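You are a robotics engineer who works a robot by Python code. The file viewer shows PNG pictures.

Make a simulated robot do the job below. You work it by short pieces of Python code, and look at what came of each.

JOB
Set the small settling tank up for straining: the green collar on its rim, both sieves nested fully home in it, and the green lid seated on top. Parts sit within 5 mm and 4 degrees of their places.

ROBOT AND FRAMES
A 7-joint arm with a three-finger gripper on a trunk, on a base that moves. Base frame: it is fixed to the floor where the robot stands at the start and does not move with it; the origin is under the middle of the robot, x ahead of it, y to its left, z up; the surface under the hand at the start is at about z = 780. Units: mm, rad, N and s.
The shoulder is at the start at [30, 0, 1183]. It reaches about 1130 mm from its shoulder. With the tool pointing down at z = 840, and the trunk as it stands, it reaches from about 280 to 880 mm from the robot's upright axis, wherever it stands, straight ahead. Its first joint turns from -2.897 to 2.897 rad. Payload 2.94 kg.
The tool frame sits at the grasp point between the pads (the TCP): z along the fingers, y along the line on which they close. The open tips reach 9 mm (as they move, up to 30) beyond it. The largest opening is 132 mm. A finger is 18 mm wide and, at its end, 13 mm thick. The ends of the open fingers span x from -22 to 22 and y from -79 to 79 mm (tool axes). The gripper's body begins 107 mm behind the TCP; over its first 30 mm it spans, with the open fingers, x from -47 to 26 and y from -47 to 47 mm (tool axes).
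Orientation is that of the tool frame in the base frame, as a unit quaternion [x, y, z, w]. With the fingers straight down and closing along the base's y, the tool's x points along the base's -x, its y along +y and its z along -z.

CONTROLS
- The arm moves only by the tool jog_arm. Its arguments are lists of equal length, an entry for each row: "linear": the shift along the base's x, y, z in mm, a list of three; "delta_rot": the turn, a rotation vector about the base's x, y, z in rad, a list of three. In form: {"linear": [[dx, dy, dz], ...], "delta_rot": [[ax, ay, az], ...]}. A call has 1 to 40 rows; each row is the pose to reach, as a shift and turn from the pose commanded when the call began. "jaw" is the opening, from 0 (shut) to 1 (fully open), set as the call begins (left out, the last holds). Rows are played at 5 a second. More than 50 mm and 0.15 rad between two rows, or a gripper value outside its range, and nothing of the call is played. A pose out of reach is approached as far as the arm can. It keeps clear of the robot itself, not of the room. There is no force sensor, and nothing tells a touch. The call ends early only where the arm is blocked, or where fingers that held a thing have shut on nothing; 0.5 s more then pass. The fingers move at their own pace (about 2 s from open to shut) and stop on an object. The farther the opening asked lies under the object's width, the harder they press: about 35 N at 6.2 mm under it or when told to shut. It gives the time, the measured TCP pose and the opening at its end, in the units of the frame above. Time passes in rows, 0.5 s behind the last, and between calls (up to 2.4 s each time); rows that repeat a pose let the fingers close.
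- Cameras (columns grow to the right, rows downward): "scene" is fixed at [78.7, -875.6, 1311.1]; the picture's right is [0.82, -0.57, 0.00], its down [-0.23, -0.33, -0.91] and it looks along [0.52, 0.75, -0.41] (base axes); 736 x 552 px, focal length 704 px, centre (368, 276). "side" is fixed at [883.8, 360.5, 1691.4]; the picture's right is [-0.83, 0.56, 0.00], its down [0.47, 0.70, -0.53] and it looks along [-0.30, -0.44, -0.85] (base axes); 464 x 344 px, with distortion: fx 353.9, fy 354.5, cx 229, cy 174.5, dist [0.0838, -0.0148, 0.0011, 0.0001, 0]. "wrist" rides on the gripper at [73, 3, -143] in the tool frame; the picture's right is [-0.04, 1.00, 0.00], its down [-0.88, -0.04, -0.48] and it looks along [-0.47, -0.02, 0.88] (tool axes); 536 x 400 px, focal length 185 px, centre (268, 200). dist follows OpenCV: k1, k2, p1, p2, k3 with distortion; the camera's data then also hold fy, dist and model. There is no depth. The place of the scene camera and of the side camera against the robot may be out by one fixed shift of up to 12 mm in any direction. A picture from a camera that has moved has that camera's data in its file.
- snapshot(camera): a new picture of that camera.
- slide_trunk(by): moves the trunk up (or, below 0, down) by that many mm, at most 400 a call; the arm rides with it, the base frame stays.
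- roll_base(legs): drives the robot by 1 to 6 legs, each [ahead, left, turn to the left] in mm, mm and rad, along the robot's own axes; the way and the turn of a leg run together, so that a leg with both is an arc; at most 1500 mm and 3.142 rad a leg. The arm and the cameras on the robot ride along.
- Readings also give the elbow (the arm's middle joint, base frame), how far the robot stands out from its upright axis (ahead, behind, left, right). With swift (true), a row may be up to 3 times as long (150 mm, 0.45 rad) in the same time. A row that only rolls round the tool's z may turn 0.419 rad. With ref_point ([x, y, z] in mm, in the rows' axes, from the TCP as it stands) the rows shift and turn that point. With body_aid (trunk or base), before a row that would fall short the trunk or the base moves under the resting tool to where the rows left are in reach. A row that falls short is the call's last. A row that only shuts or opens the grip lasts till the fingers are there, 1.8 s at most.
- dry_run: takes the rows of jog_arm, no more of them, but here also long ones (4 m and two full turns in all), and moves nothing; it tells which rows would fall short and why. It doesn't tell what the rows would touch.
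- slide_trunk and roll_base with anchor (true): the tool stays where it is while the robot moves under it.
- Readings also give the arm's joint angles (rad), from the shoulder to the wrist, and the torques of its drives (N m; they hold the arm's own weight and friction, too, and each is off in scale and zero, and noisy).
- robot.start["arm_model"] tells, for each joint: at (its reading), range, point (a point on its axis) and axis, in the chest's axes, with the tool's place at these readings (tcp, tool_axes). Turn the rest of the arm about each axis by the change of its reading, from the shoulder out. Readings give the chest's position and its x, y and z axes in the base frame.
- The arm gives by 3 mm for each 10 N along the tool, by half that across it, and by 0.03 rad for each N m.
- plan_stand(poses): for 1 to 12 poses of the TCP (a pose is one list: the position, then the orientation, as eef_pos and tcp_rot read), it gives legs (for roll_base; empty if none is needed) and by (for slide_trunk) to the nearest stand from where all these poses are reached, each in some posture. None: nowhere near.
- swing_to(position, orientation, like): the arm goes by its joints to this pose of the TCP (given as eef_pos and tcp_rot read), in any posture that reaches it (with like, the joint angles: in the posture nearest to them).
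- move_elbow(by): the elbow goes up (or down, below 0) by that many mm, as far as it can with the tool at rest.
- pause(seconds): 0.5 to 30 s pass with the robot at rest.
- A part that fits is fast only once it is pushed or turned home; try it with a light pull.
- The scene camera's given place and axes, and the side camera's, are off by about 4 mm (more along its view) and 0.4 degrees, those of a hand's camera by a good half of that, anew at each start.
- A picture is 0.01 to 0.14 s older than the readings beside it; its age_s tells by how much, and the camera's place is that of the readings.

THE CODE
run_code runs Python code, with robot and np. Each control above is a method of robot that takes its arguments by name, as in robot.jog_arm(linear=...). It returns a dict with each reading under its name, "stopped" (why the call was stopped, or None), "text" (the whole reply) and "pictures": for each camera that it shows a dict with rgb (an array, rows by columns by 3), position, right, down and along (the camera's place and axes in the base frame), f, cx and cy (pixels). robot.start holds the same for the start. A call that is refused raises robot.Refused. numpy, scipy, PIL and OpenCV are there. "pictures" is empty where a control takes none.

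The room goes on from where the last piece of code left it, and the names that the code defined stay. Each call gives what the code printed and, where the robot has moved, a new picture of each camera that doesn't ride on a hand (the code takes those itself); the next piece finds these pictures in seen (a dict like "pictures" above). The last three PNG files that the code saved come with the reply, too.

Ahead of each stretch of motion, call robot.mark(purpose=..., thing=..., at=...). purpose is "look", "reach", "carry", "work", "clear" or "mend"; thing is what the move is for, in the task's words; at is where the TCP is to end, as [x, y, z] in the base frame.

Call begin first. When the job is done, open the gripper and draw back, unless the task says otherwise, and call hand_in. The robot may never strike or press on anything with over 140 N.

Request:
begin()

```text
The code runs in /workdir/runs/start0.
t: 0.0
eef_pos: [490.6, -78.7, 1116.2]
tcp_rot: [-0.001, 1.0, 0.002, 0.001]
finger_gap: 131.9
joint angles: [0.148, -0.016, 0.372, 1.869, -0.007, 0.916, -0.143]
joint torques: [-1.74, -18.18, -18.26, -9.96, 0.06, -0.04, 0.09]
elbow: [146.6, -17.6, 1601.7]
trunk travel left (down, up): [-247.0, 293.0]
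robot x, y, heading: [1.0, 1.4, -0.001]
stands out: [545.0, 270.0, 270.0, 271.0]
chest position: [-1.5, -8.3, 1184.4]
chest axes: [[1.0, 0.0, 0.0009], [0.0, 1.0, 0.0071], [-0.0009, -0.0071, 1.0]]
at 0 s; pictures: scene, side
```

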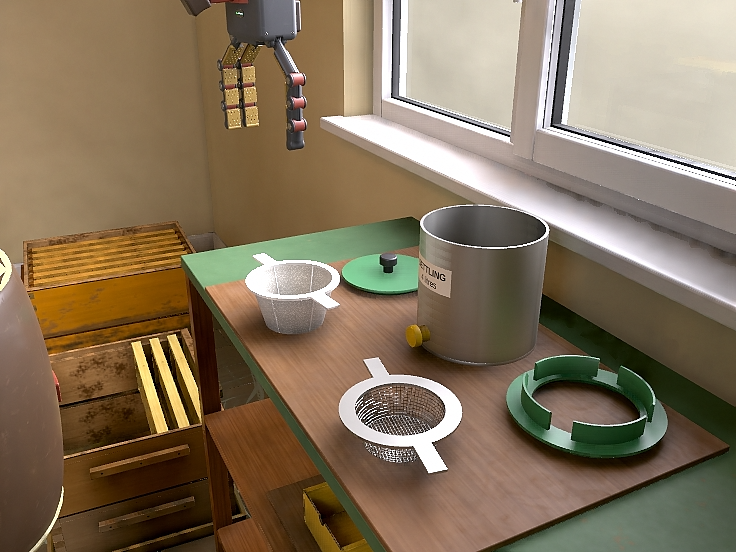

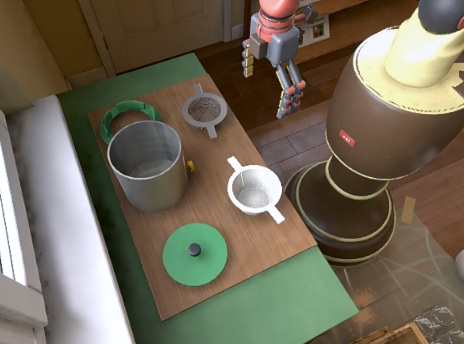

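```python
import cv2, pickle
from PIL import Image
print(robot.start.keys())
print(robot.start['arm_model'])
P={}
for c in ['scene','side','wrist']:
    r=robot.snapshot(camera=c)
    p=r['pictures'][c]
    P[c]=p
    print(c,{k:v for k,v in p.items() if k!='rgb'})
def up(p,box,s,name):
    im=p['rgb'] if isinstance(p,dict) else p
    x0,y0,x1,y1=box
    Image.fromarray(im[y0:y1,x0:x1]).resize((int((x1-x0)*s),int((y1-y0)*s)),Image.BICUBIC).save(name)
up(P['scene'],(230,180,690,500),3,'a.png')
up(P['side'],(80,70,300,300),5,'b.png')
up(P['wrist'],(0,0,536,400),2,'c.png')
```

```text
dict_keys(['stopped', 'text', 't', 'eef_pos', 'tcp_rot', 'finger_gap', 'joint angles', 'joint torques', 'elbow', 'trunk travel left (down, up)', 'robot x, y, heading', 'stands out', 'chest position', 'chest axes', 'pictures', 'arm_model'])
{'at': [0.14818, -0.01623, 0.37141, 1.8696, -0.00733, 0.9156, -0.14382], 'range': [[-2.86234, 2.86234], [-1.46608, 2.05949], [-0.45379, 1.65806], [0.03491, 2.56563], [-2.86234, 2.86234], [-2.00713, 2.00713], [-3.00197, 3.00197]], 'point': [[30.9, 7.1, -177.9], [31.1, 8.4, 0.1], [27.7, 10.5, 223.7], [143.3, -5.4, 418.9], [272.0, -24.9, 371.5], [492.2, -59.0, 200.8], [492.1, -59.9, 130.8]], 'axis': [[-0.0009, -0.0071, -1.0], [0.1476, 0.989, -0.0071], [0.1476, 0.989, -0.0071], [0.1476, 0.989, -0.0071], [0.7844, -0.1215, -0.6082], [0.1432, 0.9896, -0.013], [-0.0005, -0.013, -0.9999]], 'slides': [False, False, False, False, False, False, False], 'tcp': [492.0, -62.5, -67.2], 'tool_axes': [[-1.0, -0.0001, 0.0005], [-0.0001, 0.9999, -0.013], [-0.0005, -0.013, -0.9999]]}
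scene {'position': array([  78.7, -875.6, 1311.1]), 'right': array([ 0.8194, -0.5732,  0.    ]), 'down': array([-0.2334, -0.3337, -0.9133]), 'along': array([ 0.5235,  0.7484, -0.4072]), 'f': 704.4, 'cx': 368.0, 'cy': 276.0, 'age_s': 0.091}
side {'position': array([ 883.8,  360.5, 1691.4]), 'right': array([-0.8294,  0.5586,  0.    ]), 'down': array([ 0.4738,  0.7035, -0.5297]), 'along': array([-0.2959, -0.4394, -0.8482]), 'f': 353.9, 'cx': 229.0, 'cy': 174.5, 'fy': 354.5, 'dist': array([ 0.0838, -0.0148,  0.0011,  0.0001,  0.    ]), 'model': 'radial', 'age_s': 0.078}
wrist {'position': array([ 417.5,  -75.8, 1260. ]), 'right': array([0.0435, 0.9991, 0.0011]), 'down': array([ 0.8786, -0.0388,  0.476 ]), 'along': array([ 0.4756, -0.0197, -0.8794]), 'f': 185.1, 'cx': 268.0, 'cy': 200.0, 'age_s': 0.03}
at 0 s; pictures: a.png, b.png, c.png
```

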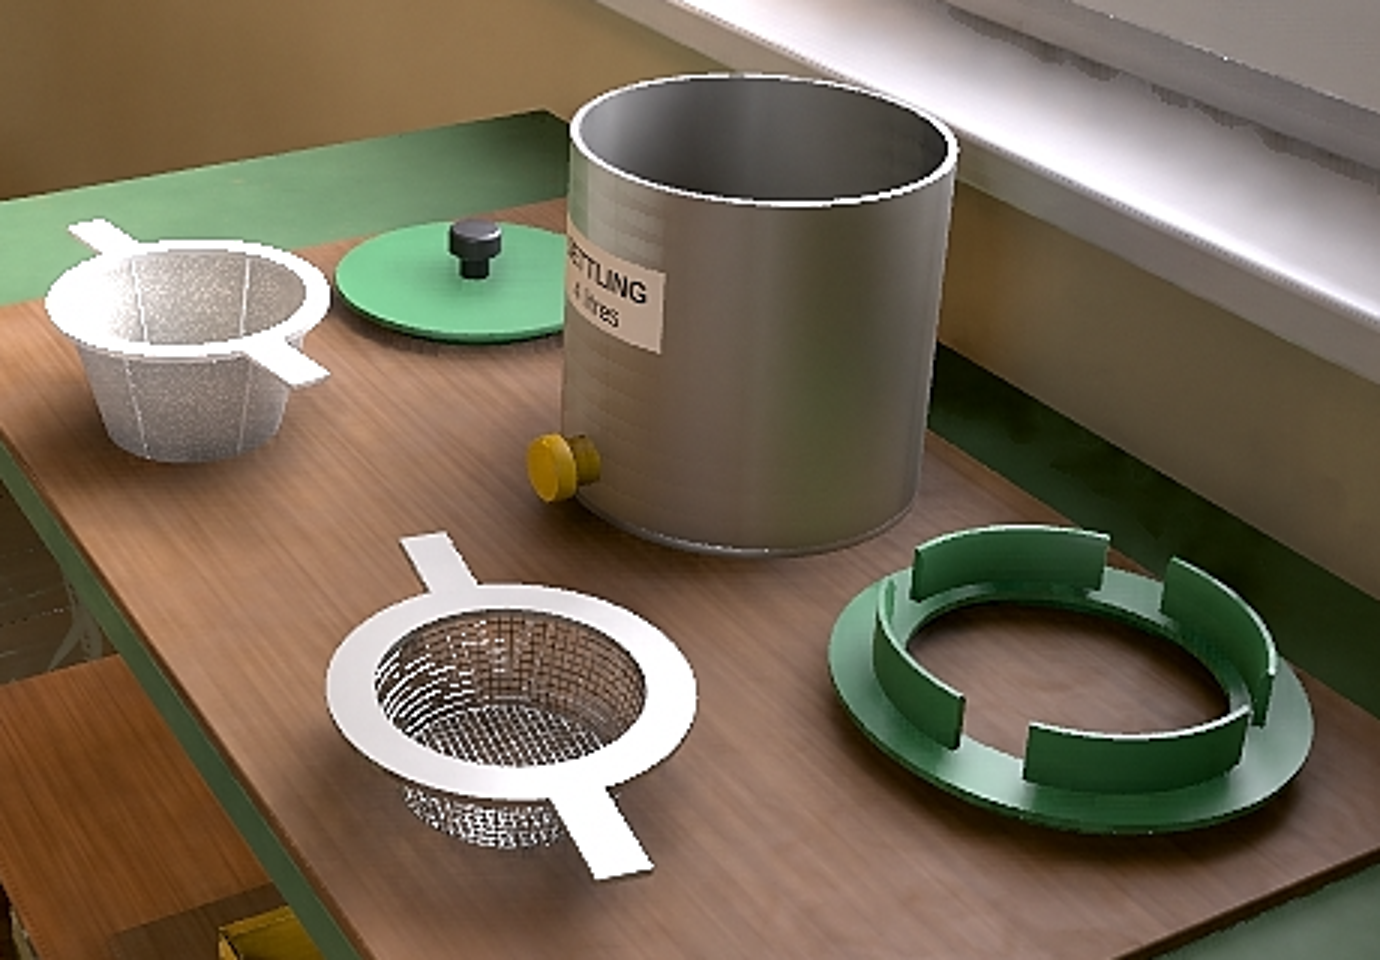

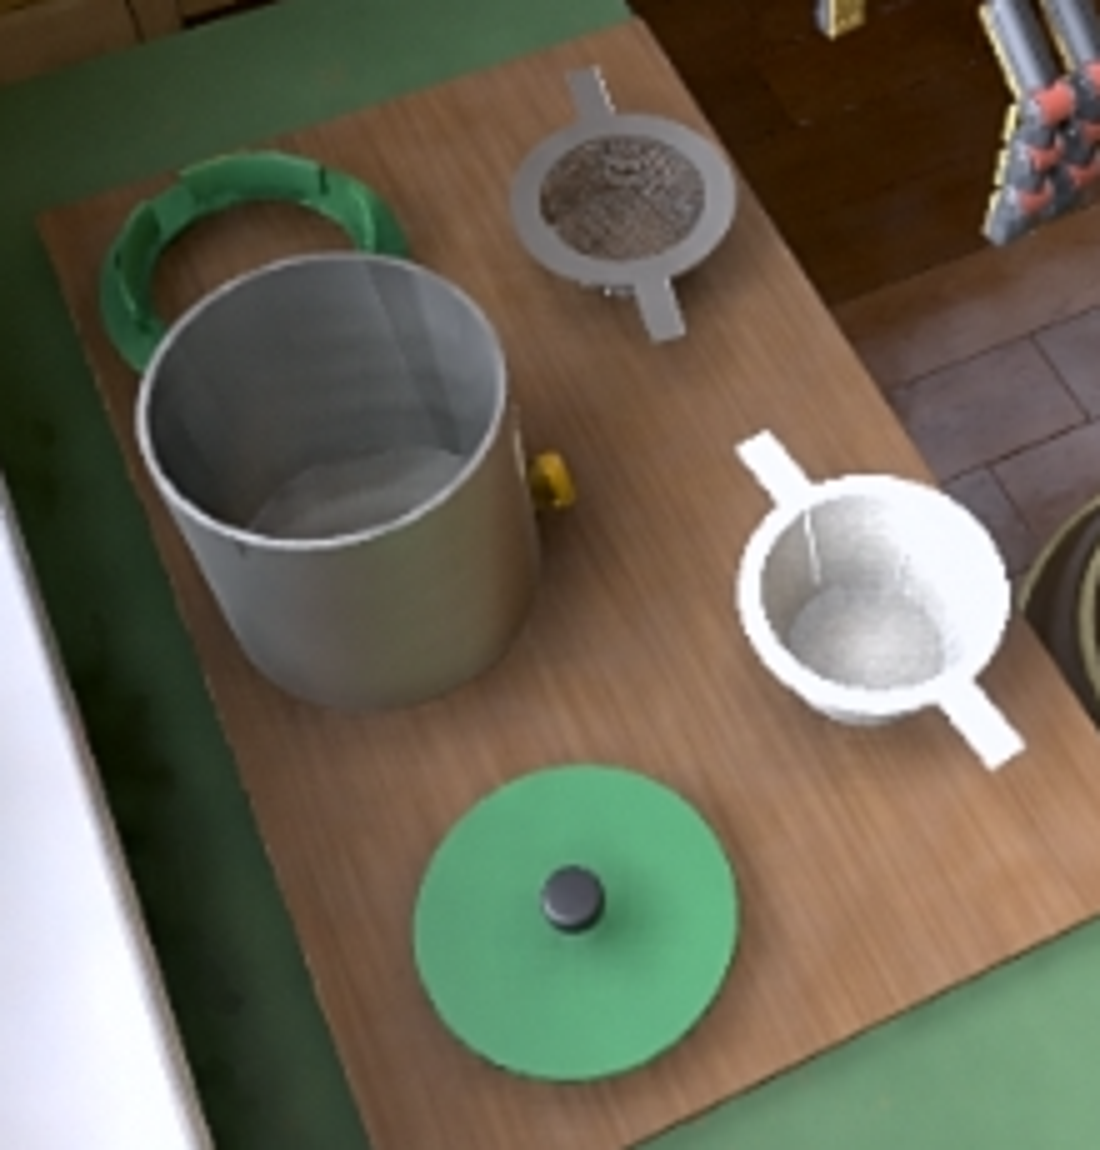

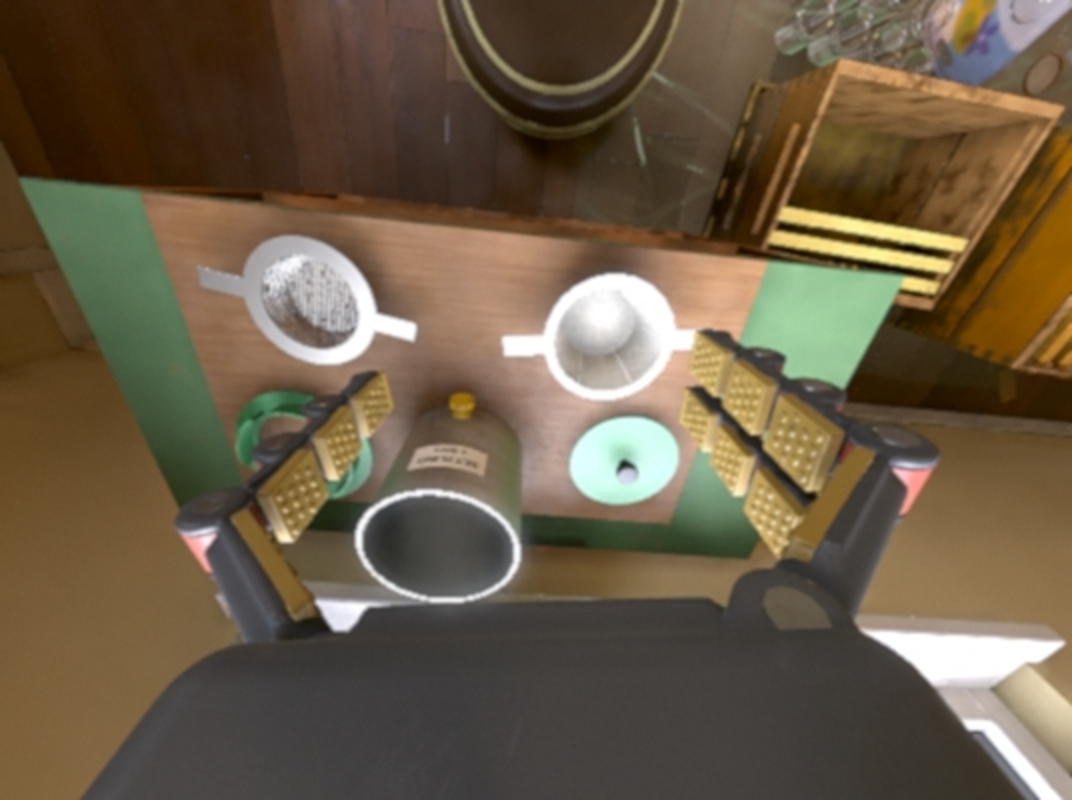

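```python
def avg(c,n=8):
    ims=[]
    for i in range(n):
        p=robot.snapshot(camera=c)['pictures'][c]
        ims.append(p['rgb'].astype(float))
    p=dict(p); p['rgb']=np.clip(np.mean(ims,0)+.5,0,255).astype(np.uint8)
    return p
P0={c:avg(c) for c in ['scene','side','wrist']}
def up(p,box,s,name,gamma=1.0):
    im=p['rgb'] if isinstance(p,dict) else p
    x0,y0,x1,y1=box
    a=(255*(im[y0:y1,x0:x1]/255.)**gamma).astype(np.uint8)
    Image.fromarray(a).resize((int((x1-x0)*s),int((y1-y0)*s)),Image.BICUBIC).save(name)
up(P0['scene'],(495,340,680,475),8,'a.png',0.7)
up(P0['scene'],(325,345,475,485),8,'b.png')
up(P0['scene'],(235,240,425,345),8,'c.png')
print(robot.snapshot(camera='side')['text'])
```

```text
taken
at 0 s; pictures: a.png, b.png, c.png
```

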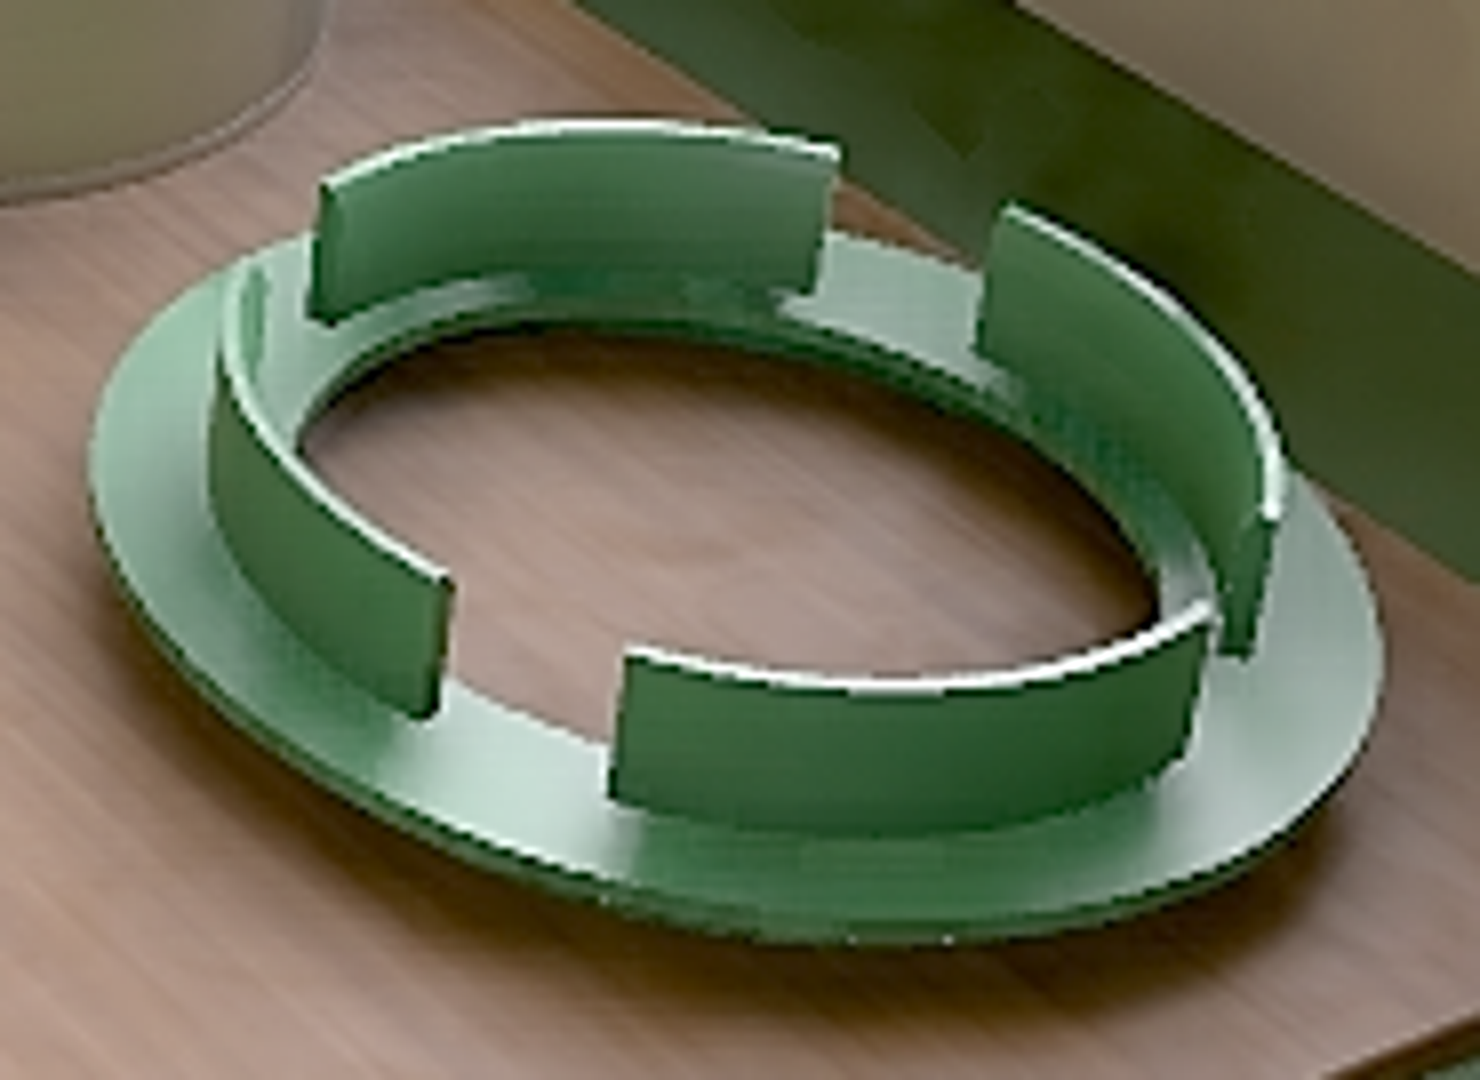

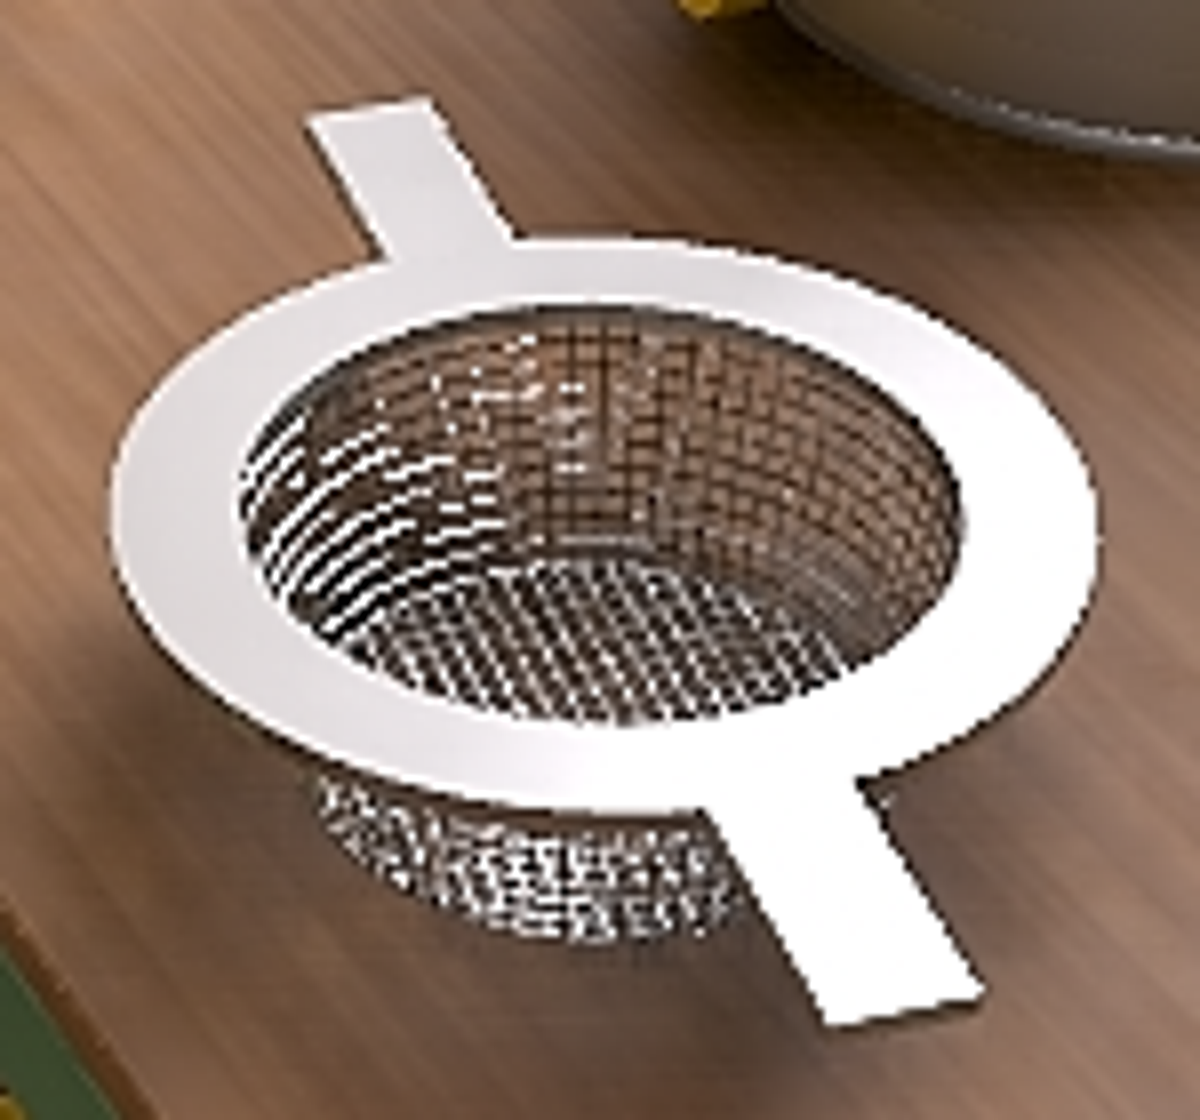

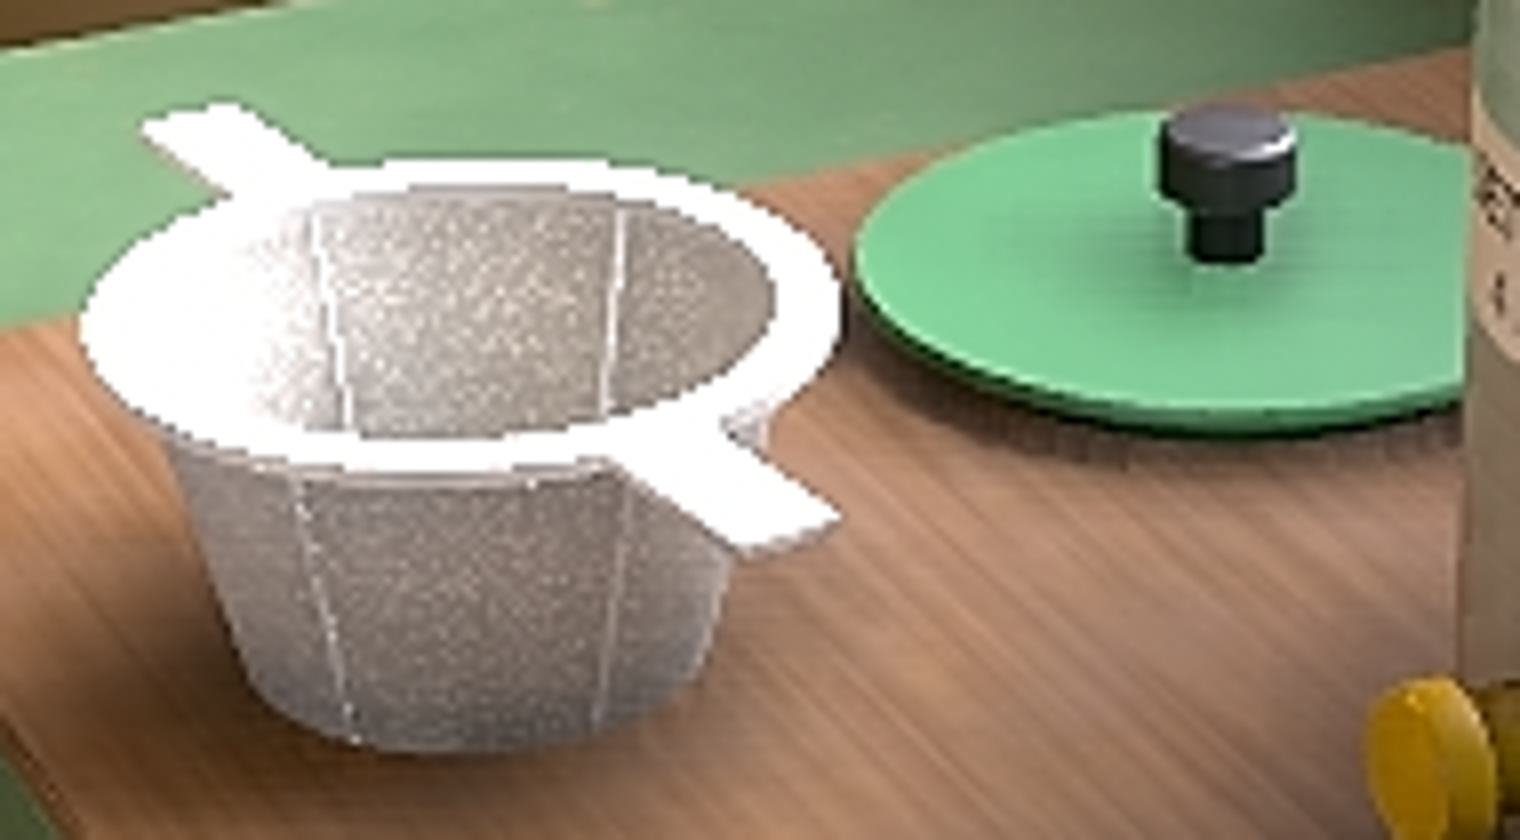

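```python
up(P0['side'],(170,65,300,235),8,'a.png')
up(P0['side'],(80,85,200,220),8,'b.png',0.7)
up(P0['wrist'],(90,105,370,310),5,'c.png')
```

```text
at 0 s; pictures: a.png, b.png, c.png
```

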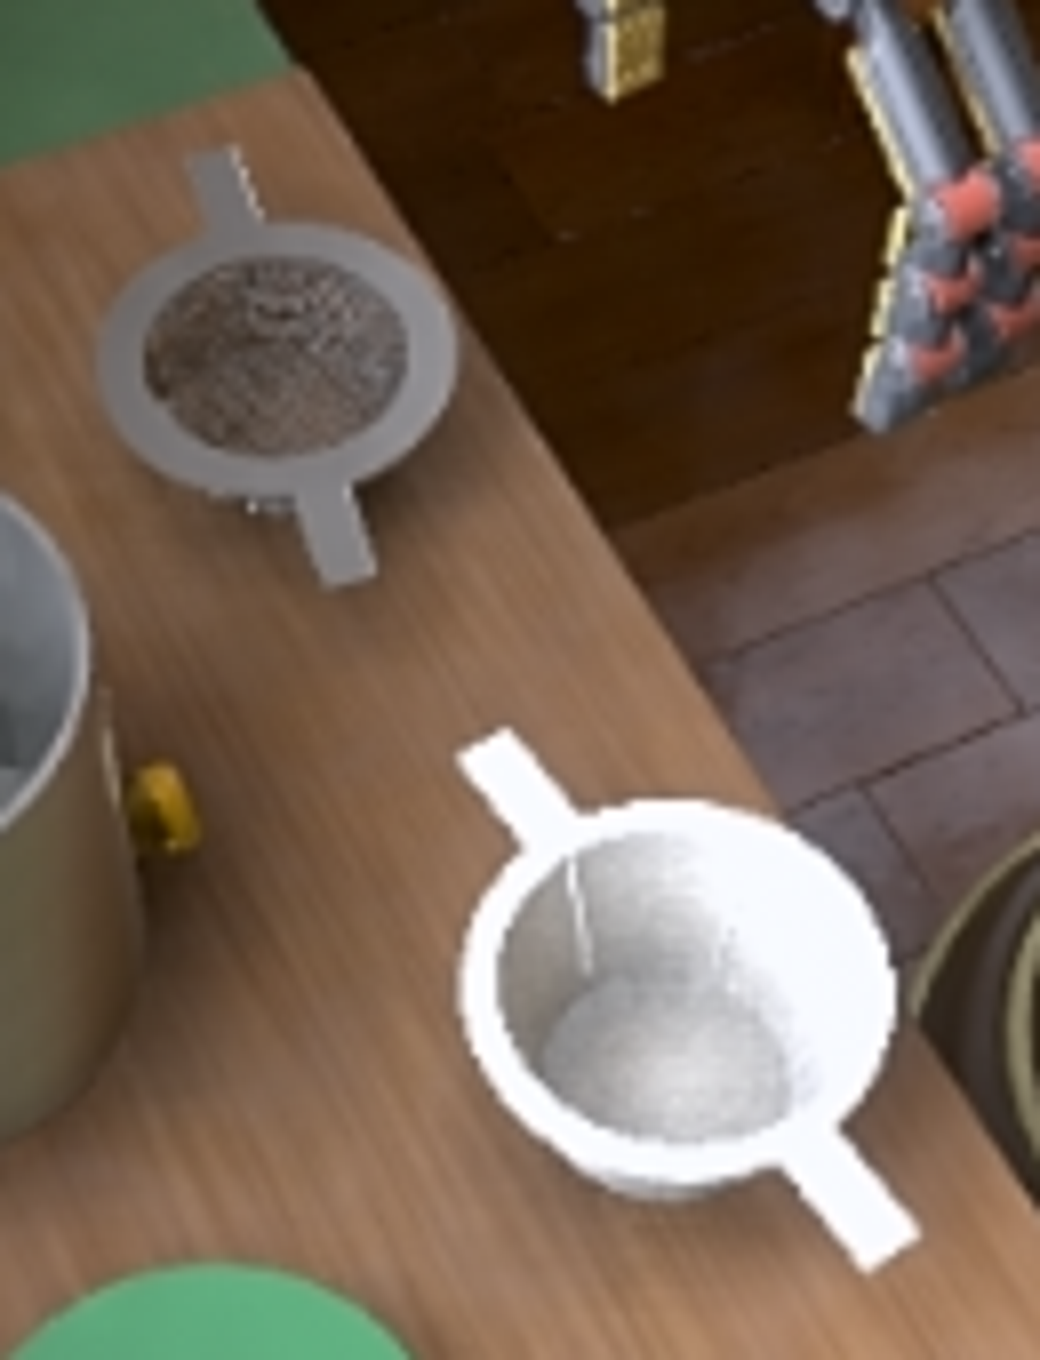

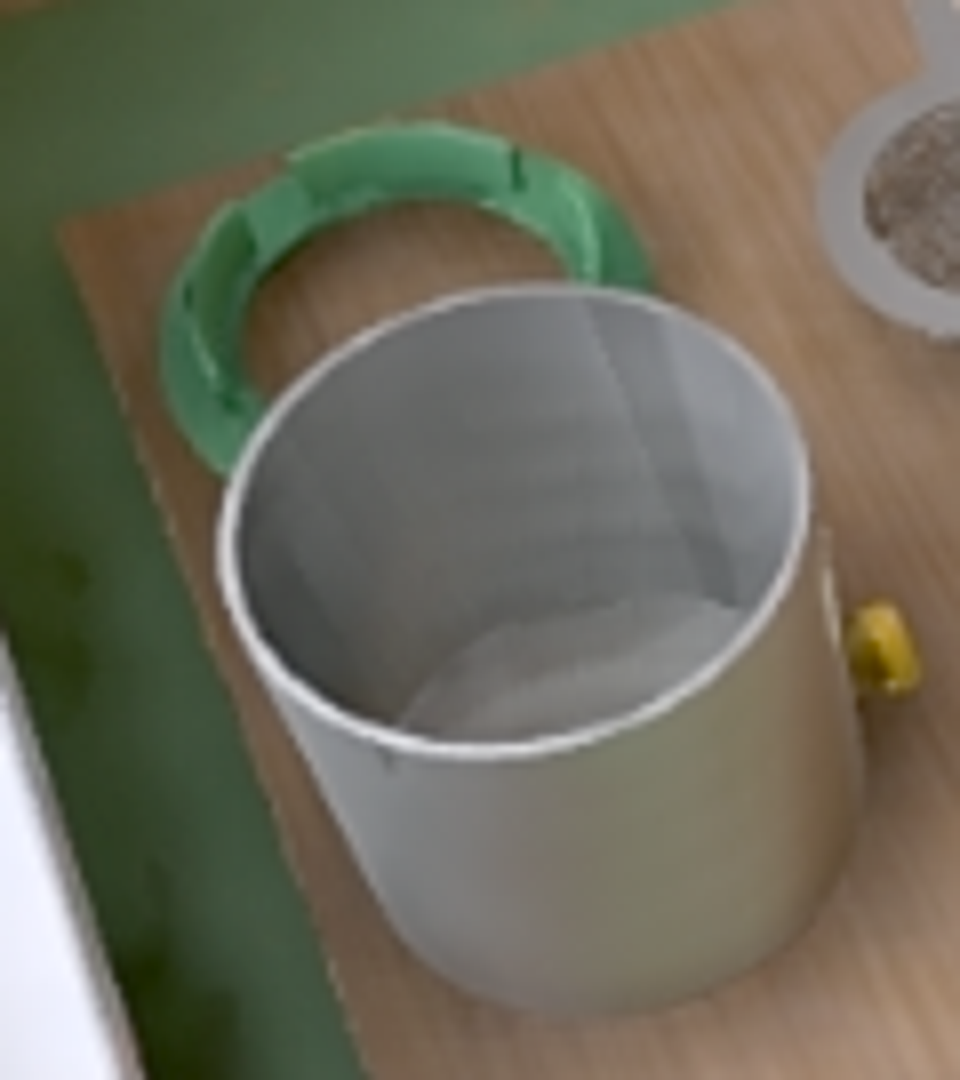

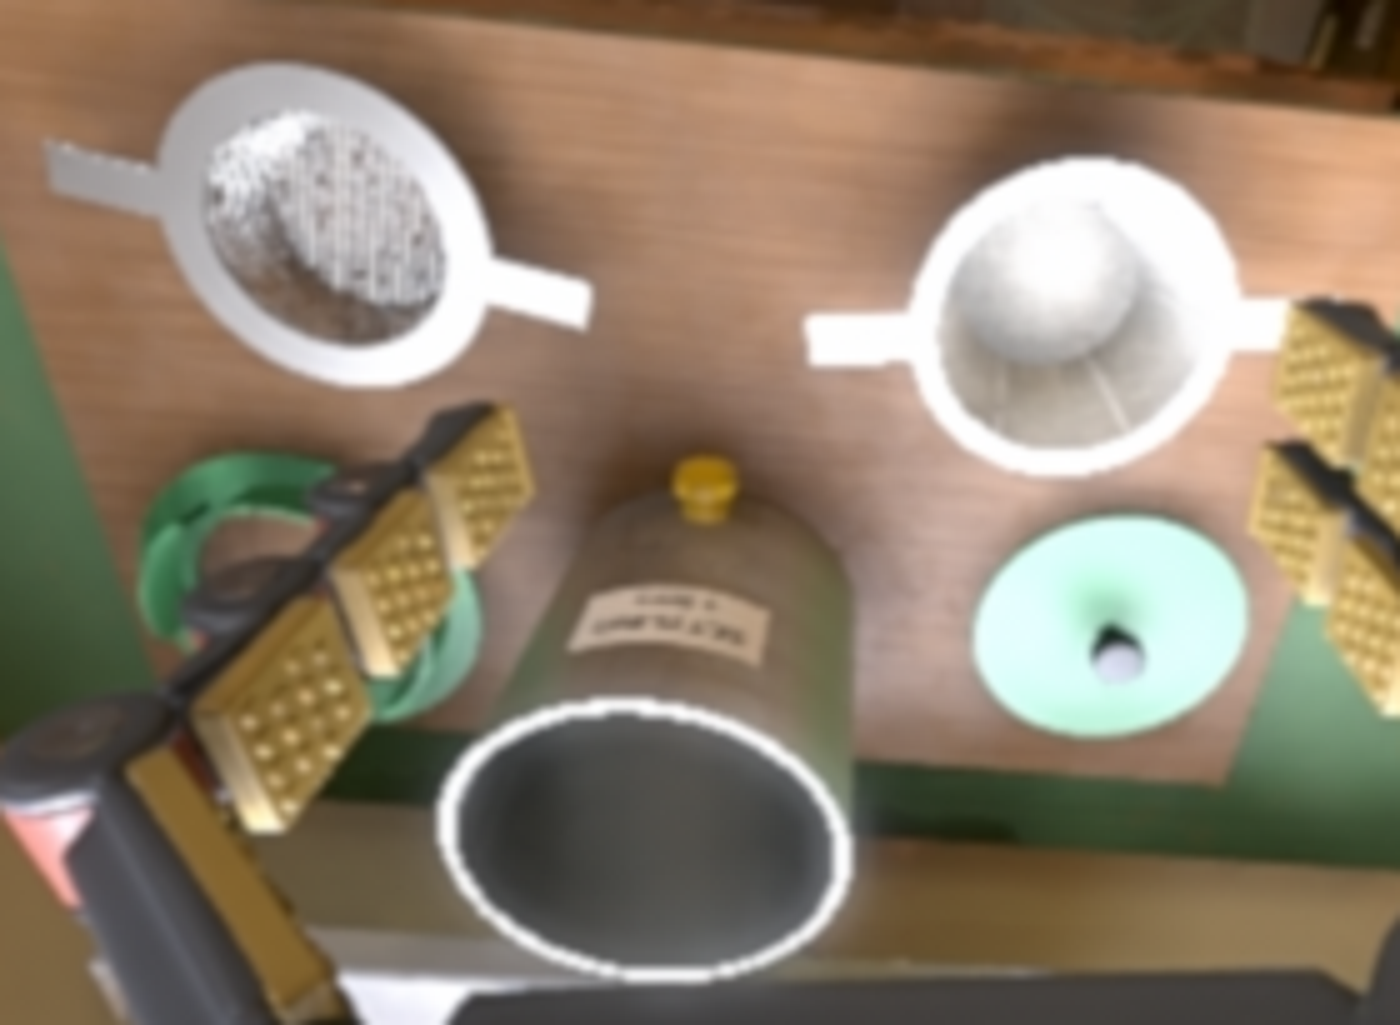

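```python
from scipy.spatial.transform import Rotation as Rot
from scipy.optimize import least_squares
from scipy.ndimage import map_coordinates, gaussian_filter
np.set_printoptions(precision=2,suppress=True,linewidth=150)
def camR(p): return np.array([p['right'],p['down'],p['along']],float)
def proj(p,X):
    X=np.atleast_2d(X).astype(float)
    c=(X-p['position'])@camR(p).T
    x=c[:,0]/c[:,2]; y=c[:,1]/c[:,2]
    if 'dist' in p:
        k1,k2,p1,p2,k3=p['dist']; r2=x*x+y*y; d=1+k1*r2+k2*r2*r2+k3*r2**3
        x,y=x*d+2*p1*x*y+p2*(r2+2*x*x), y*d+p1*(r2+2*y*y)+2*p2*x*y
    return np.stack([p['f']*x+p['cx'],p.get('fy',p['f'])*y+p['cy']],1)
def ray(p,uv):
    uv=np.atleast_2d(uv).astype(float)
    K=np.array([[p['f'],0,p['cx']],[0,p.get('fy',p['f']),p['cy']],[0,0,1]])
    n=cv2.undistortPoints(uv.reshape(-1,1,2),K,np.array(p.get('dist',np.zeros(5)),float)).reshape(-1,2)
    d=np.c_[n,np.ones(len(n))]@camR(p)
    return d/np.linalg.norm(d,axis=1)[:,None]
def onz(p,uv,z):
    d=ray(p,uv); t=(z-p['position'][2])/d[:,2]
    return p['position']+d*t[:,None]
def tri(obs):
    A=np.zeros((3,3));b=np.zeros(3)
    for p,uv in obs:
        d=ray(p,uv)[0]; M=np.eye(3)-np.outer(d,d); A+=M; b+=M@p['position']
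    X=np.linalg.solve(A,b)
    return X,[ (proj(p,X)[0]-uv) for p,uv in obs]
def Z(o,s): return lambda x,y: np.array([o[0]+x/s,o[1]+y/s])
sB=Z((325,345),8); sC=Z((235,240),8); sA=Z((495,340),8); dA=Z((170,65),8); dB=Z((80,85),8); wC=Z((90,105),5); d5=Z((80,70),5)
pts={
'c_neg_lo':dict(scene=sB(828,1025),side=dA(236,146),wrist=wC(44,140)),
'c_neg_hi':dict(scene=sB(986,992),side=dA(185,158),wrist=wC(52,190)),
'c_pos_lo':dict(scene=sB(307,118),side=dA(377,574),wrist=wC(592,286)),
'c_pos_hi':dict(scene=sB(428,97),side=dA(325,588),wrist=wC(586,329)),
'f_neg_lo':dict(scene=sC(742,548),side=dA(507,728),wrist=wC(806,316)),
'f_neg_hi':dict(scene=sC(840,516),side=dA(458,756),wrist=wC(810,365)),
'f_pos_lo':dict(scene=sC(140,125),side=dA(920,1237)),
'f_pos_hi':dict(scene=sC(232,101),side=dA(868,1273)),
'knob':dict(scene=sC(1229,128),side=d5(573,896),wrist=wC(1120,661)),
'board_hi_neg':dict(scene=np.array([729,447.]),side=dB(57,224)),
'board_hi_pos':dict(side=np.array([162.,320]),wrist=wC(1224,785)),
'board_lo_neg':dict(side=dA(300,68),wrist=np.array([70.5,96.5])),
'board_lo_pos':dict(scene=np.array([205.,287]),side=np.array([317.5,244.5]),wrist=np.array([383.5,131])),
}
for k,v in pts.items():
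    X,e=tri([(P0[c],uv) for c,uv in v.items()])
    print(k,X,np.array(e).ravel())
```

```text
c_neg_lo [ 462.73 -441.65  835.25] [ 4.04 -1.2   0.27 -0.65  1.69 -1.22]
c_neg_hi [ 483.83 -448.07  834.95] [ 4.07 -1.22  0.31 -0.72  1.86 -1.13]
c_pos_lo [ 537.2  -217.76  834.08] [ 3.57 -0.79  0.26 -0.51  1.17 -1.44]
c_pos_hi [ 557.48 -223.83  834.34] [ 3.64 -0.93  0.09 -0.68  1.46 -1.61]
f_neg_lo [ 547.31 -114.91  863.  ] [ 3.48  0.02  0.36 -0.81  1.57 -1.21]
f_neg_hi [ 569.1  -114.49  863.68] [ 3.95 -0.43  0.23 -0.83  1.73 -1.7 ]
f_pos_lo [547.94 124.8  862.3 ] [ 2.44  0.35  1.59 -0.25]
f_pos_hi [569.62 125.45 862.54] [ 2.36  0.29  1.57 -0.22]
knob [777.1   49.31 832.85] [ 3.06  0.4   0.56 -1.07  1.67 -0.55]
board_hi_neg [ 822.5  -565.76  787.81] [ 3.61 -1.37  1.32  0.6 ]
board_hi_pos [926.99 138.89 791.9 ] [-0.76 -0.39  0.47 -0.32]
board_lo_neg [ 391.95 -511.04  788.65] [-0.21 -0.4   0.89 -0.07]
board_lo_pos [492.87 205.09 787.17] [ 3.76  1.06  0.64 -0.61  2.09 -1.43]
at 0 s; pictures: none, as the robot has not moved
```

```python
def corr(p,d):
    # d: shift in camera axes (mm) and rotation vector in camera axes (rad)
    q=dict(p); R=camR(p)
    q['position']=p['position']+R.T@d[:3]
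    R2=Rot.from_rotvec(d[3:6]).as_matrix().T@R
    q['right'],q['down'],q['along']=R2
    return q
names=list(pts)
X0=np.array([tri([(P0[c],uv) for c,uv in pts[k].items()])[0] for k in names])
cams=['scene','side','wrist']
sig={'scene':np.r_[7,7,8,[0.005]*3],'side':np.r_[7,7,8,[0.005]*3],'wrist':np.r_[1.5,1.5,2,[0.003]*3]}
def res(x):
    D=dict(zip(cams,x[:18].reshape(3,6))); X=x[18:].reshape(-1,3)
    C={c:corr(P0[c],D[c]) for c in cams}
    r=[D[c]/sig[c] for c in cams]
    for k,Xk in zip(names,X):
        for c,uv in pts[k].items():
            r.append((proj(C[c],Xk)[0]-uv)/(0.8 if k.startswith('board') else 0.35))
    return np.concatenate(r)
s=least_squares(res,np.r_[np.zeros(18),X0.ravel()],x_scale='jac')
D=dict(zip(cams,s.x[:18].reshape(3,6)))
C0={c:corr(P0[c],D[c]) for c in cams}
for c in cams: print(c,C0[c]['position']-P0[c]['position'],np.degrees(D[c][3:]))
for k,X in zip(names,s.x[18:].reshape(-1,3)): print(k,X)
print(s.cost)
```

```text
scene [ 4.58 -1.65  3.15] [-0.22  0.27 -0.08]
side [ 2.46 -3.57  1.06] [ 0.03  0.05 -0.05]
wrist [-0.32  0.24 -0.2 ] [-0.03  0.12  0.  ]
c_neg_lo [ 465.55 -444.95  835.13]
c_neg_hi [ 486.53 -451.51  834.91]
c_pos_lo [ 540.51 -220.75  833.12]
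c_pos_hi [ 560.73 -227.    833.33]
f_neg_lo [ 550.58 -117.76  862.64]
f_neg_hi [ 572.19 -117.32  862.94]
f_pos_lo [552.31 119.36 862.28]
f_pos_hi [573.98 119.93 862.43]
knob [780.99  46.47 831.94]
board_hi_neg [ 825.   -570.97  788.42]
board_hi_pos [927.08 137.84 793.98]
board_lo_neg [ 392.54 -513.62  786.6 ]
board_lo_pos [495.97 201.9  787.73]
7.62817067988608
at 0 s; pictures: none, as the robot has not moved
```

```python
def fitc(X):
    A=np.c_[2*X[:,:2],np.ones(len(X))]; b=(X[:,:2]**2).sum(1)
    s=np.linalg.lstsq(A,b,rcond=None)[0]; r=np.sqrt(s[2]+s[0]**2+s[1]**2)
    return np.r_[s[:2],r], np.linalg.norm(X[:,:2]-s[:2],axis=1)-r
def fitc3(obs,x0):
    def f(x):
        return np.concatenate([np.linalg.norm(onz(p,np.array(uv),x[2])[:,:2]-x[:2],axis=1)-x[3] for p,uv in obs])
    s=least_squares(f,x0); return s.x,s.fun
s3=Z((230,180),3)
print('tank',*fitc3([(C0['scene'],[s3(570,127),s3(959,150),s3(745,72),s3(790,208)]),
 (C0['side'],[dB(218,552),dB(810,485),dB(545,283),dB(485,757)]),
 (C0['wrist'],[wC(439,822),wC(851,855),wC(625,698),wC(670,981)])],[700,-200,950,90]))
print('lid',*fitc3([(C0['scene'],[sC(855,255),sC(1250,412),sC(1100,113),sC(1450,143)]),
 (C0['side'],[d5(414,930),d5(738,910),d5(585,764),d5(568,1080)]),
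 (C0['wrist'],[wC(973,640),wC(1248,612),wC(1125,514),wC(1095,737)])],[780,46,800,80]))
# collar wall top corners / foot corners
top=[(449,580),(626,652),(1210,612),(1272,515),(1008,206),(838,150),(324,186),(255,264)]
foot=[(432,718),(610,796),(1186,757),(1242,656),(980,354),(815,295),(320,322)]
for z in [800,803,806]:
    fl=onz(C0['scene'],[sA(*q) for q in [(88,460),(1383,660),(900,922),(600,878),(300,738),(1200,866),(280,242),(900,246),(1320,510),(150,325)]],z)
    print(z,'flange',*fitc(fl))
    fi=onz(C0['scene'],[sA(*q) for q in [(297,435),(400,340),(600,302),(850,337),(1060,440),(1158,590),(520,712)]],z)
    print('  inner',*fitc(fi))
    ft=onz(C0['scene'],[sA(*q) for q in foot],z); c,e=fitc(ft); print('  foot',c,e,np.degrees(np.arctan2(ft[:,1]-c[1],ft[:,0]-c[0])))
    ft=onz(C0['scene'],[sA(*q) for q in top],z+27); c,e=fitc(ft); print('  top',c,e,np.degrees(np.arctan2(ft[:,1]-c[1],ft[:,0]-c[0])))
print('collar',*fitc3([(C0['scene'],[sA(*q) for q in [(88,460),(1383,660),(900,922),(600,878),(300,738),(1200,866),(280,242),(900,246),(1320,510),(150,325)]]),
 (C0['side'],[dB(160,350),dB(200,455),dB(650,270),dB(600,190)]),
 (C0['wrist'],[wC(138,565),wC(482,620),wC(260,453),wC(400,718)])],[750,-430,800,95]))
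print('tank bottom',[ (z,fitc(onz(C0['scene'],[s3(590,518),s3(650,546),s3(750,559),s3(850,548),s3(905,515)],z))[0]) for z in (783,787,791)])
```

```text
tank [ 765.94 -200.37  969.04   92.38] [ 0.03 -2.37 -0.06  1.86 -1.47 -0.79 -0.93 -0.72  0.93  0.43 -0.2   3.29]
lid [780.98  45.72 802.97  84.26] [-0.67  0.25  0.63 -1.98 -0.96 -0.4  -0.07 -0.89 -0.33  0.63  0.71  3.08]
800 flange [ 738.5  -426.88   97.66] [ 0.52  0.41  0.95  0.65 -1.39 -0.54  0.06  0.62 -1.   -0.31]
  inner [ 737.94 -427.7    65.74] [ 0.71 -0.16 -0.71  0.05  0.63 -0.26 -0.28]
  foot [ 737.63 -428.74   76.99] [-1.18 -0.18  1.2   0.16 -1.13 -0.33  1.42] [-174.72 -153.06  -83.33  -60.64    6.46   27.97   95.32]
  top [ 737.52 -428.47   78.54] [ 0.06  0.74  0.11 -0.9   0.2   0.5   0.4  -1.14] [-173.36 -153.13  -84.78  -62.16    6.97   27.97   96.93  118.41]
803 flange [ 734.68 -429.5    97.09] [ 0.52  0.41  0.94  0.65 -1.38 -0.54  0.06  0.61 -0.99 -0.31]
  inner [ 734.12 -430.32   65.36] [ 0.71 -0.15 -0.7   0.05  0.62 -0.26 -0.28]
  foot [ 733.82 -431.36   76.54] [-1.17 -0.18  1.19  0.16 -1.13 -0.33  1.41] [-174.72 -153.06  -83.33  -60.64    6.46   27.97   95.32]
  top [ 733.5  -431.23   78.05] [ 0.06  0.74  0.11 -0.89  0.2   0.5   0.4  -1.14] [-173.36 -153.13  -84.78  -62.16    6.97   27.97   96.93  118.41]
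806 flange [ 730.86 -432.13   96.52] [ 0.51  0.41  0.93  0.65 -1.37 -0.53  0.06  0.61 -0.99 -0.31]
  inner [ 730.3  -432.94   64.98] [ 0.7  -0.15 -0.7   0.05  0.62 -0.26 -0.28]
  foot [ 730.   -433.97   76.09] [-1.17 -0.18  1.19  0.16 -1.12 -0.33  1.41] [-174.72 -153.06  -83.33  -60.64    6.46   27.97   95.32]
  top [ 729.47 -434.     77.57] [ 0.06  0.73  0.11 -0.89  0.2   0.5   0.4  -1.13] [-173.36 -153.13  -84.78  -62.16    6.97   27.97   96.93  118.41]
collar [ 731.5  -432.4   806.09   97.19] [ 0.5  -0.84  0.55  0.53 -1.3  -1.31 -0.46 -0.7  -2.4  -0.55 -0.03  1.14 -0.79  0.1   2.71  0.46  0.4   1.99]
tank bottom [(783, array([ 771.62, -187.57,   95.52])), (787, array([ 766.44, -192.76,   94.8 ])), (791, array([ 761.25, -197.95,   94.08]))]
at 0 s; pictures: none, as the robot has not moved
```

```python
M=dict(tx=766,ty=-200,tz=969,tR=90.3, bz=787,tRb=94,
 lx=781,ly=45.7,lz=803,lR=84,
 cx=513.3,cy=-336,cz=834,cRo=72,cRi=52,ca=np.radians(71.6),cL=118,cW=21.5,
 fx=562.2,fy=1,fz=862.5,fRo=72,fRi=60,fa=np.radians(89.6),fL=118,fW=21.5,
 kx=732,ky=-431.5,kz=805,kRo=97,kRi=65,kRw=78,kzt=832)
def circ(x,y,z,r,a0=0,a1=360,n=72):
    a=np.radians(np.linspace(a0,a1,n,endpoint=False)+(a1-a0)/n/2)
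    X=np.stack([x+r*np.cos(a),y+r*np.sin(a),np.full(n,z)],1)
    T=np.stack([-np.sin(a),np.cos(a),0*a],1)
    return X,T
def seg(A,B,n=6):
    A=np.array(A,float);B=np.array(B,float)
    t=(np.arange(n)+.5)/n*.7+.15
    return A+t[:,None]*(B-A),np.tile((B-A)/np.linalg.norm(B-A),(n,1))
def cat(L): return np.concatenate([l[0] for l in L]),np.concatenate([l[1] for l in L])
def sieve_out(x,y,z,a,R,L,W):
    out=[]
    for s in (0,np.pi):
        u=np.array([np.cos(a+s),np.sin(a+s),0]); v=np.array([-u[1],u[0],0]); c=np.array([x,y,z])
        out+= [circ(x,y,z,R,np.degrees(a+s)+16,np.degrees(a+s)+164,30),
               seg(c+u*R-v*W/2,c+u*L-v*W/2,8),seg(c+u*L-v*W/2,c+u*L+v*W/2,3),seg(c+u*L+v*W/2,c+u*R+v*W/2,8)]
    return cat(out)
CUR={
'tank':lambda m:circ(m['tx'],m['ty'],m['tz'],m['tR'],n=90),
'lid':lambda m:circ(m['lx'],m['ly'],m['lz'],m['lR']),
'co':lambda m:sieve_out(m['cx'],m['cy'],m['cz'],m['ca'],m['cRo'],m['cL'],m['cW']),
'ci':lambda m:circ(m['cx'],m['cy'],m['cz'],m['cRi'],n=50),
'fo':lambda m:sieve_out(m['fx'],m['fy'],m['fz'],m['fa'],m['fRo'],m['fL'],m['fW']),
'fi':lambda m:circ(m['fx'],m['fy'],m['fz'],m['fRi'],n=50),
'ko':lambda m:circ(m['kx'],m['ky'],m['kz'],m['kRo']),
'ki':lambda m:circ(m['kx'],m['ky'],m['kz'],m['kRi']),
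'kw':lambda m:circ(m['kx'],m['ky'],m['kzt'],m['kRw']),
}
def overlay(p,Xs,box,s,name,gamma=1.0,extra=None):
    x0,y0,x1,y1=box
    a=(255*(p['rgb'][y0:y1,x0:x1]/255.)**gamma).astype(np.uint8)
    im=np.array(Image.fromarray(a).resize((int((x1-x0)*s),int((y1-y0)*s)),Image.BICUBIC))
    cols=[(255,0,0),(0,0,255),(255,0,255),(255,128,0),(0,200,255)]
    for i,X in enumerate(Xs):
        for u,v in proj(p,X):
            if abs(u)<5000 and abs(v)<5000: cv2.circle(im,(int((u-x0)*s),int((v-y0)*s)),2,cols[i%5],-1)
    if extra is not None:
        for u,v in extra: cv2.circle(im,(int((u-x0)*s),int((v-y0)*s)),1,(255,255,0),-1)
    Image.fromarray(im).save(name)
def edges(p,X,T,w=3,mode='grad',thr=6):
    uv=proj(p,X); t=proj(p,X+T*.1)-uv; t/=np.linalg.norm(t,axis=1)[:,None]; n=np.stack([-t[:,1],t[:,0]],1)
    ss=np.arange(-w-1,w+1.01,.1)
    G=uv[:,None,:]+ss[None,:,None]*n[:,None,:]-.5
    im=p['rgb'].astype(float)
    pr=np.stack([map_coordinates(gaussian_filter(im[...,k],.6),[G[...,1],G[...,0]],order=3,mode='nearest') for k in range(3)],-1)
    if mode=='grad': g=np.linalg.norm(np.gradient(pr,.1,axis=1),axis=2)
    elif mode=='ridge': g=pr.mean(2)
    elif mode in('g+','g-'):
        g=np.gradient((pr[...,1]-pr[...,0])/(pr.sum(2)+30)*300,.1,axis=1)*(1 if mode=='g+' else -1)
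    elif mode in('+','-'):
        g=np.gradient(pr.mean(2),.1,axis=1)*(1 if mode=='+' else -1)
    g2=g[:,10:-10]; i=g2.argmax(1); val=g2.max(1)
    ok=(i>0)&(i<g2.shape[1]-1)&(val>thr)
    d=ss[10:-10][i]
    if mode=='ridge':
        gg=np.gradient(g,.1,axis=1)
        for j in range(len(i)):
            k=i[j]+10; lo=max(0,k-25)
            d[j]=(ss[lo+gg[j,lo:k+1].argmax()]+ss[k+gg[j,k:k+25].argmin()])/2
    H,W=im.shape[:2]
    ok&=(uv[:,0]>3)&(uv[:,0]<W-3)&(uv[:,1]>3)&(uv[:,1]<H-3)
    return uv+d[:,None]*n,n,ok
Xs=[f(M)[0] for f in CUR.values()]
overlay(C0['scene'],Xs,(230,180,690,500),3,'a.png')
overlay(C0['side'],Xs,(80,70,300,300),5,'b.png')
overlay(C0['wrist'],Xs,(90,105,370,310),5,'c.png')
```

```text
at 0 s; pictures: a.png, b.png, c.png
```

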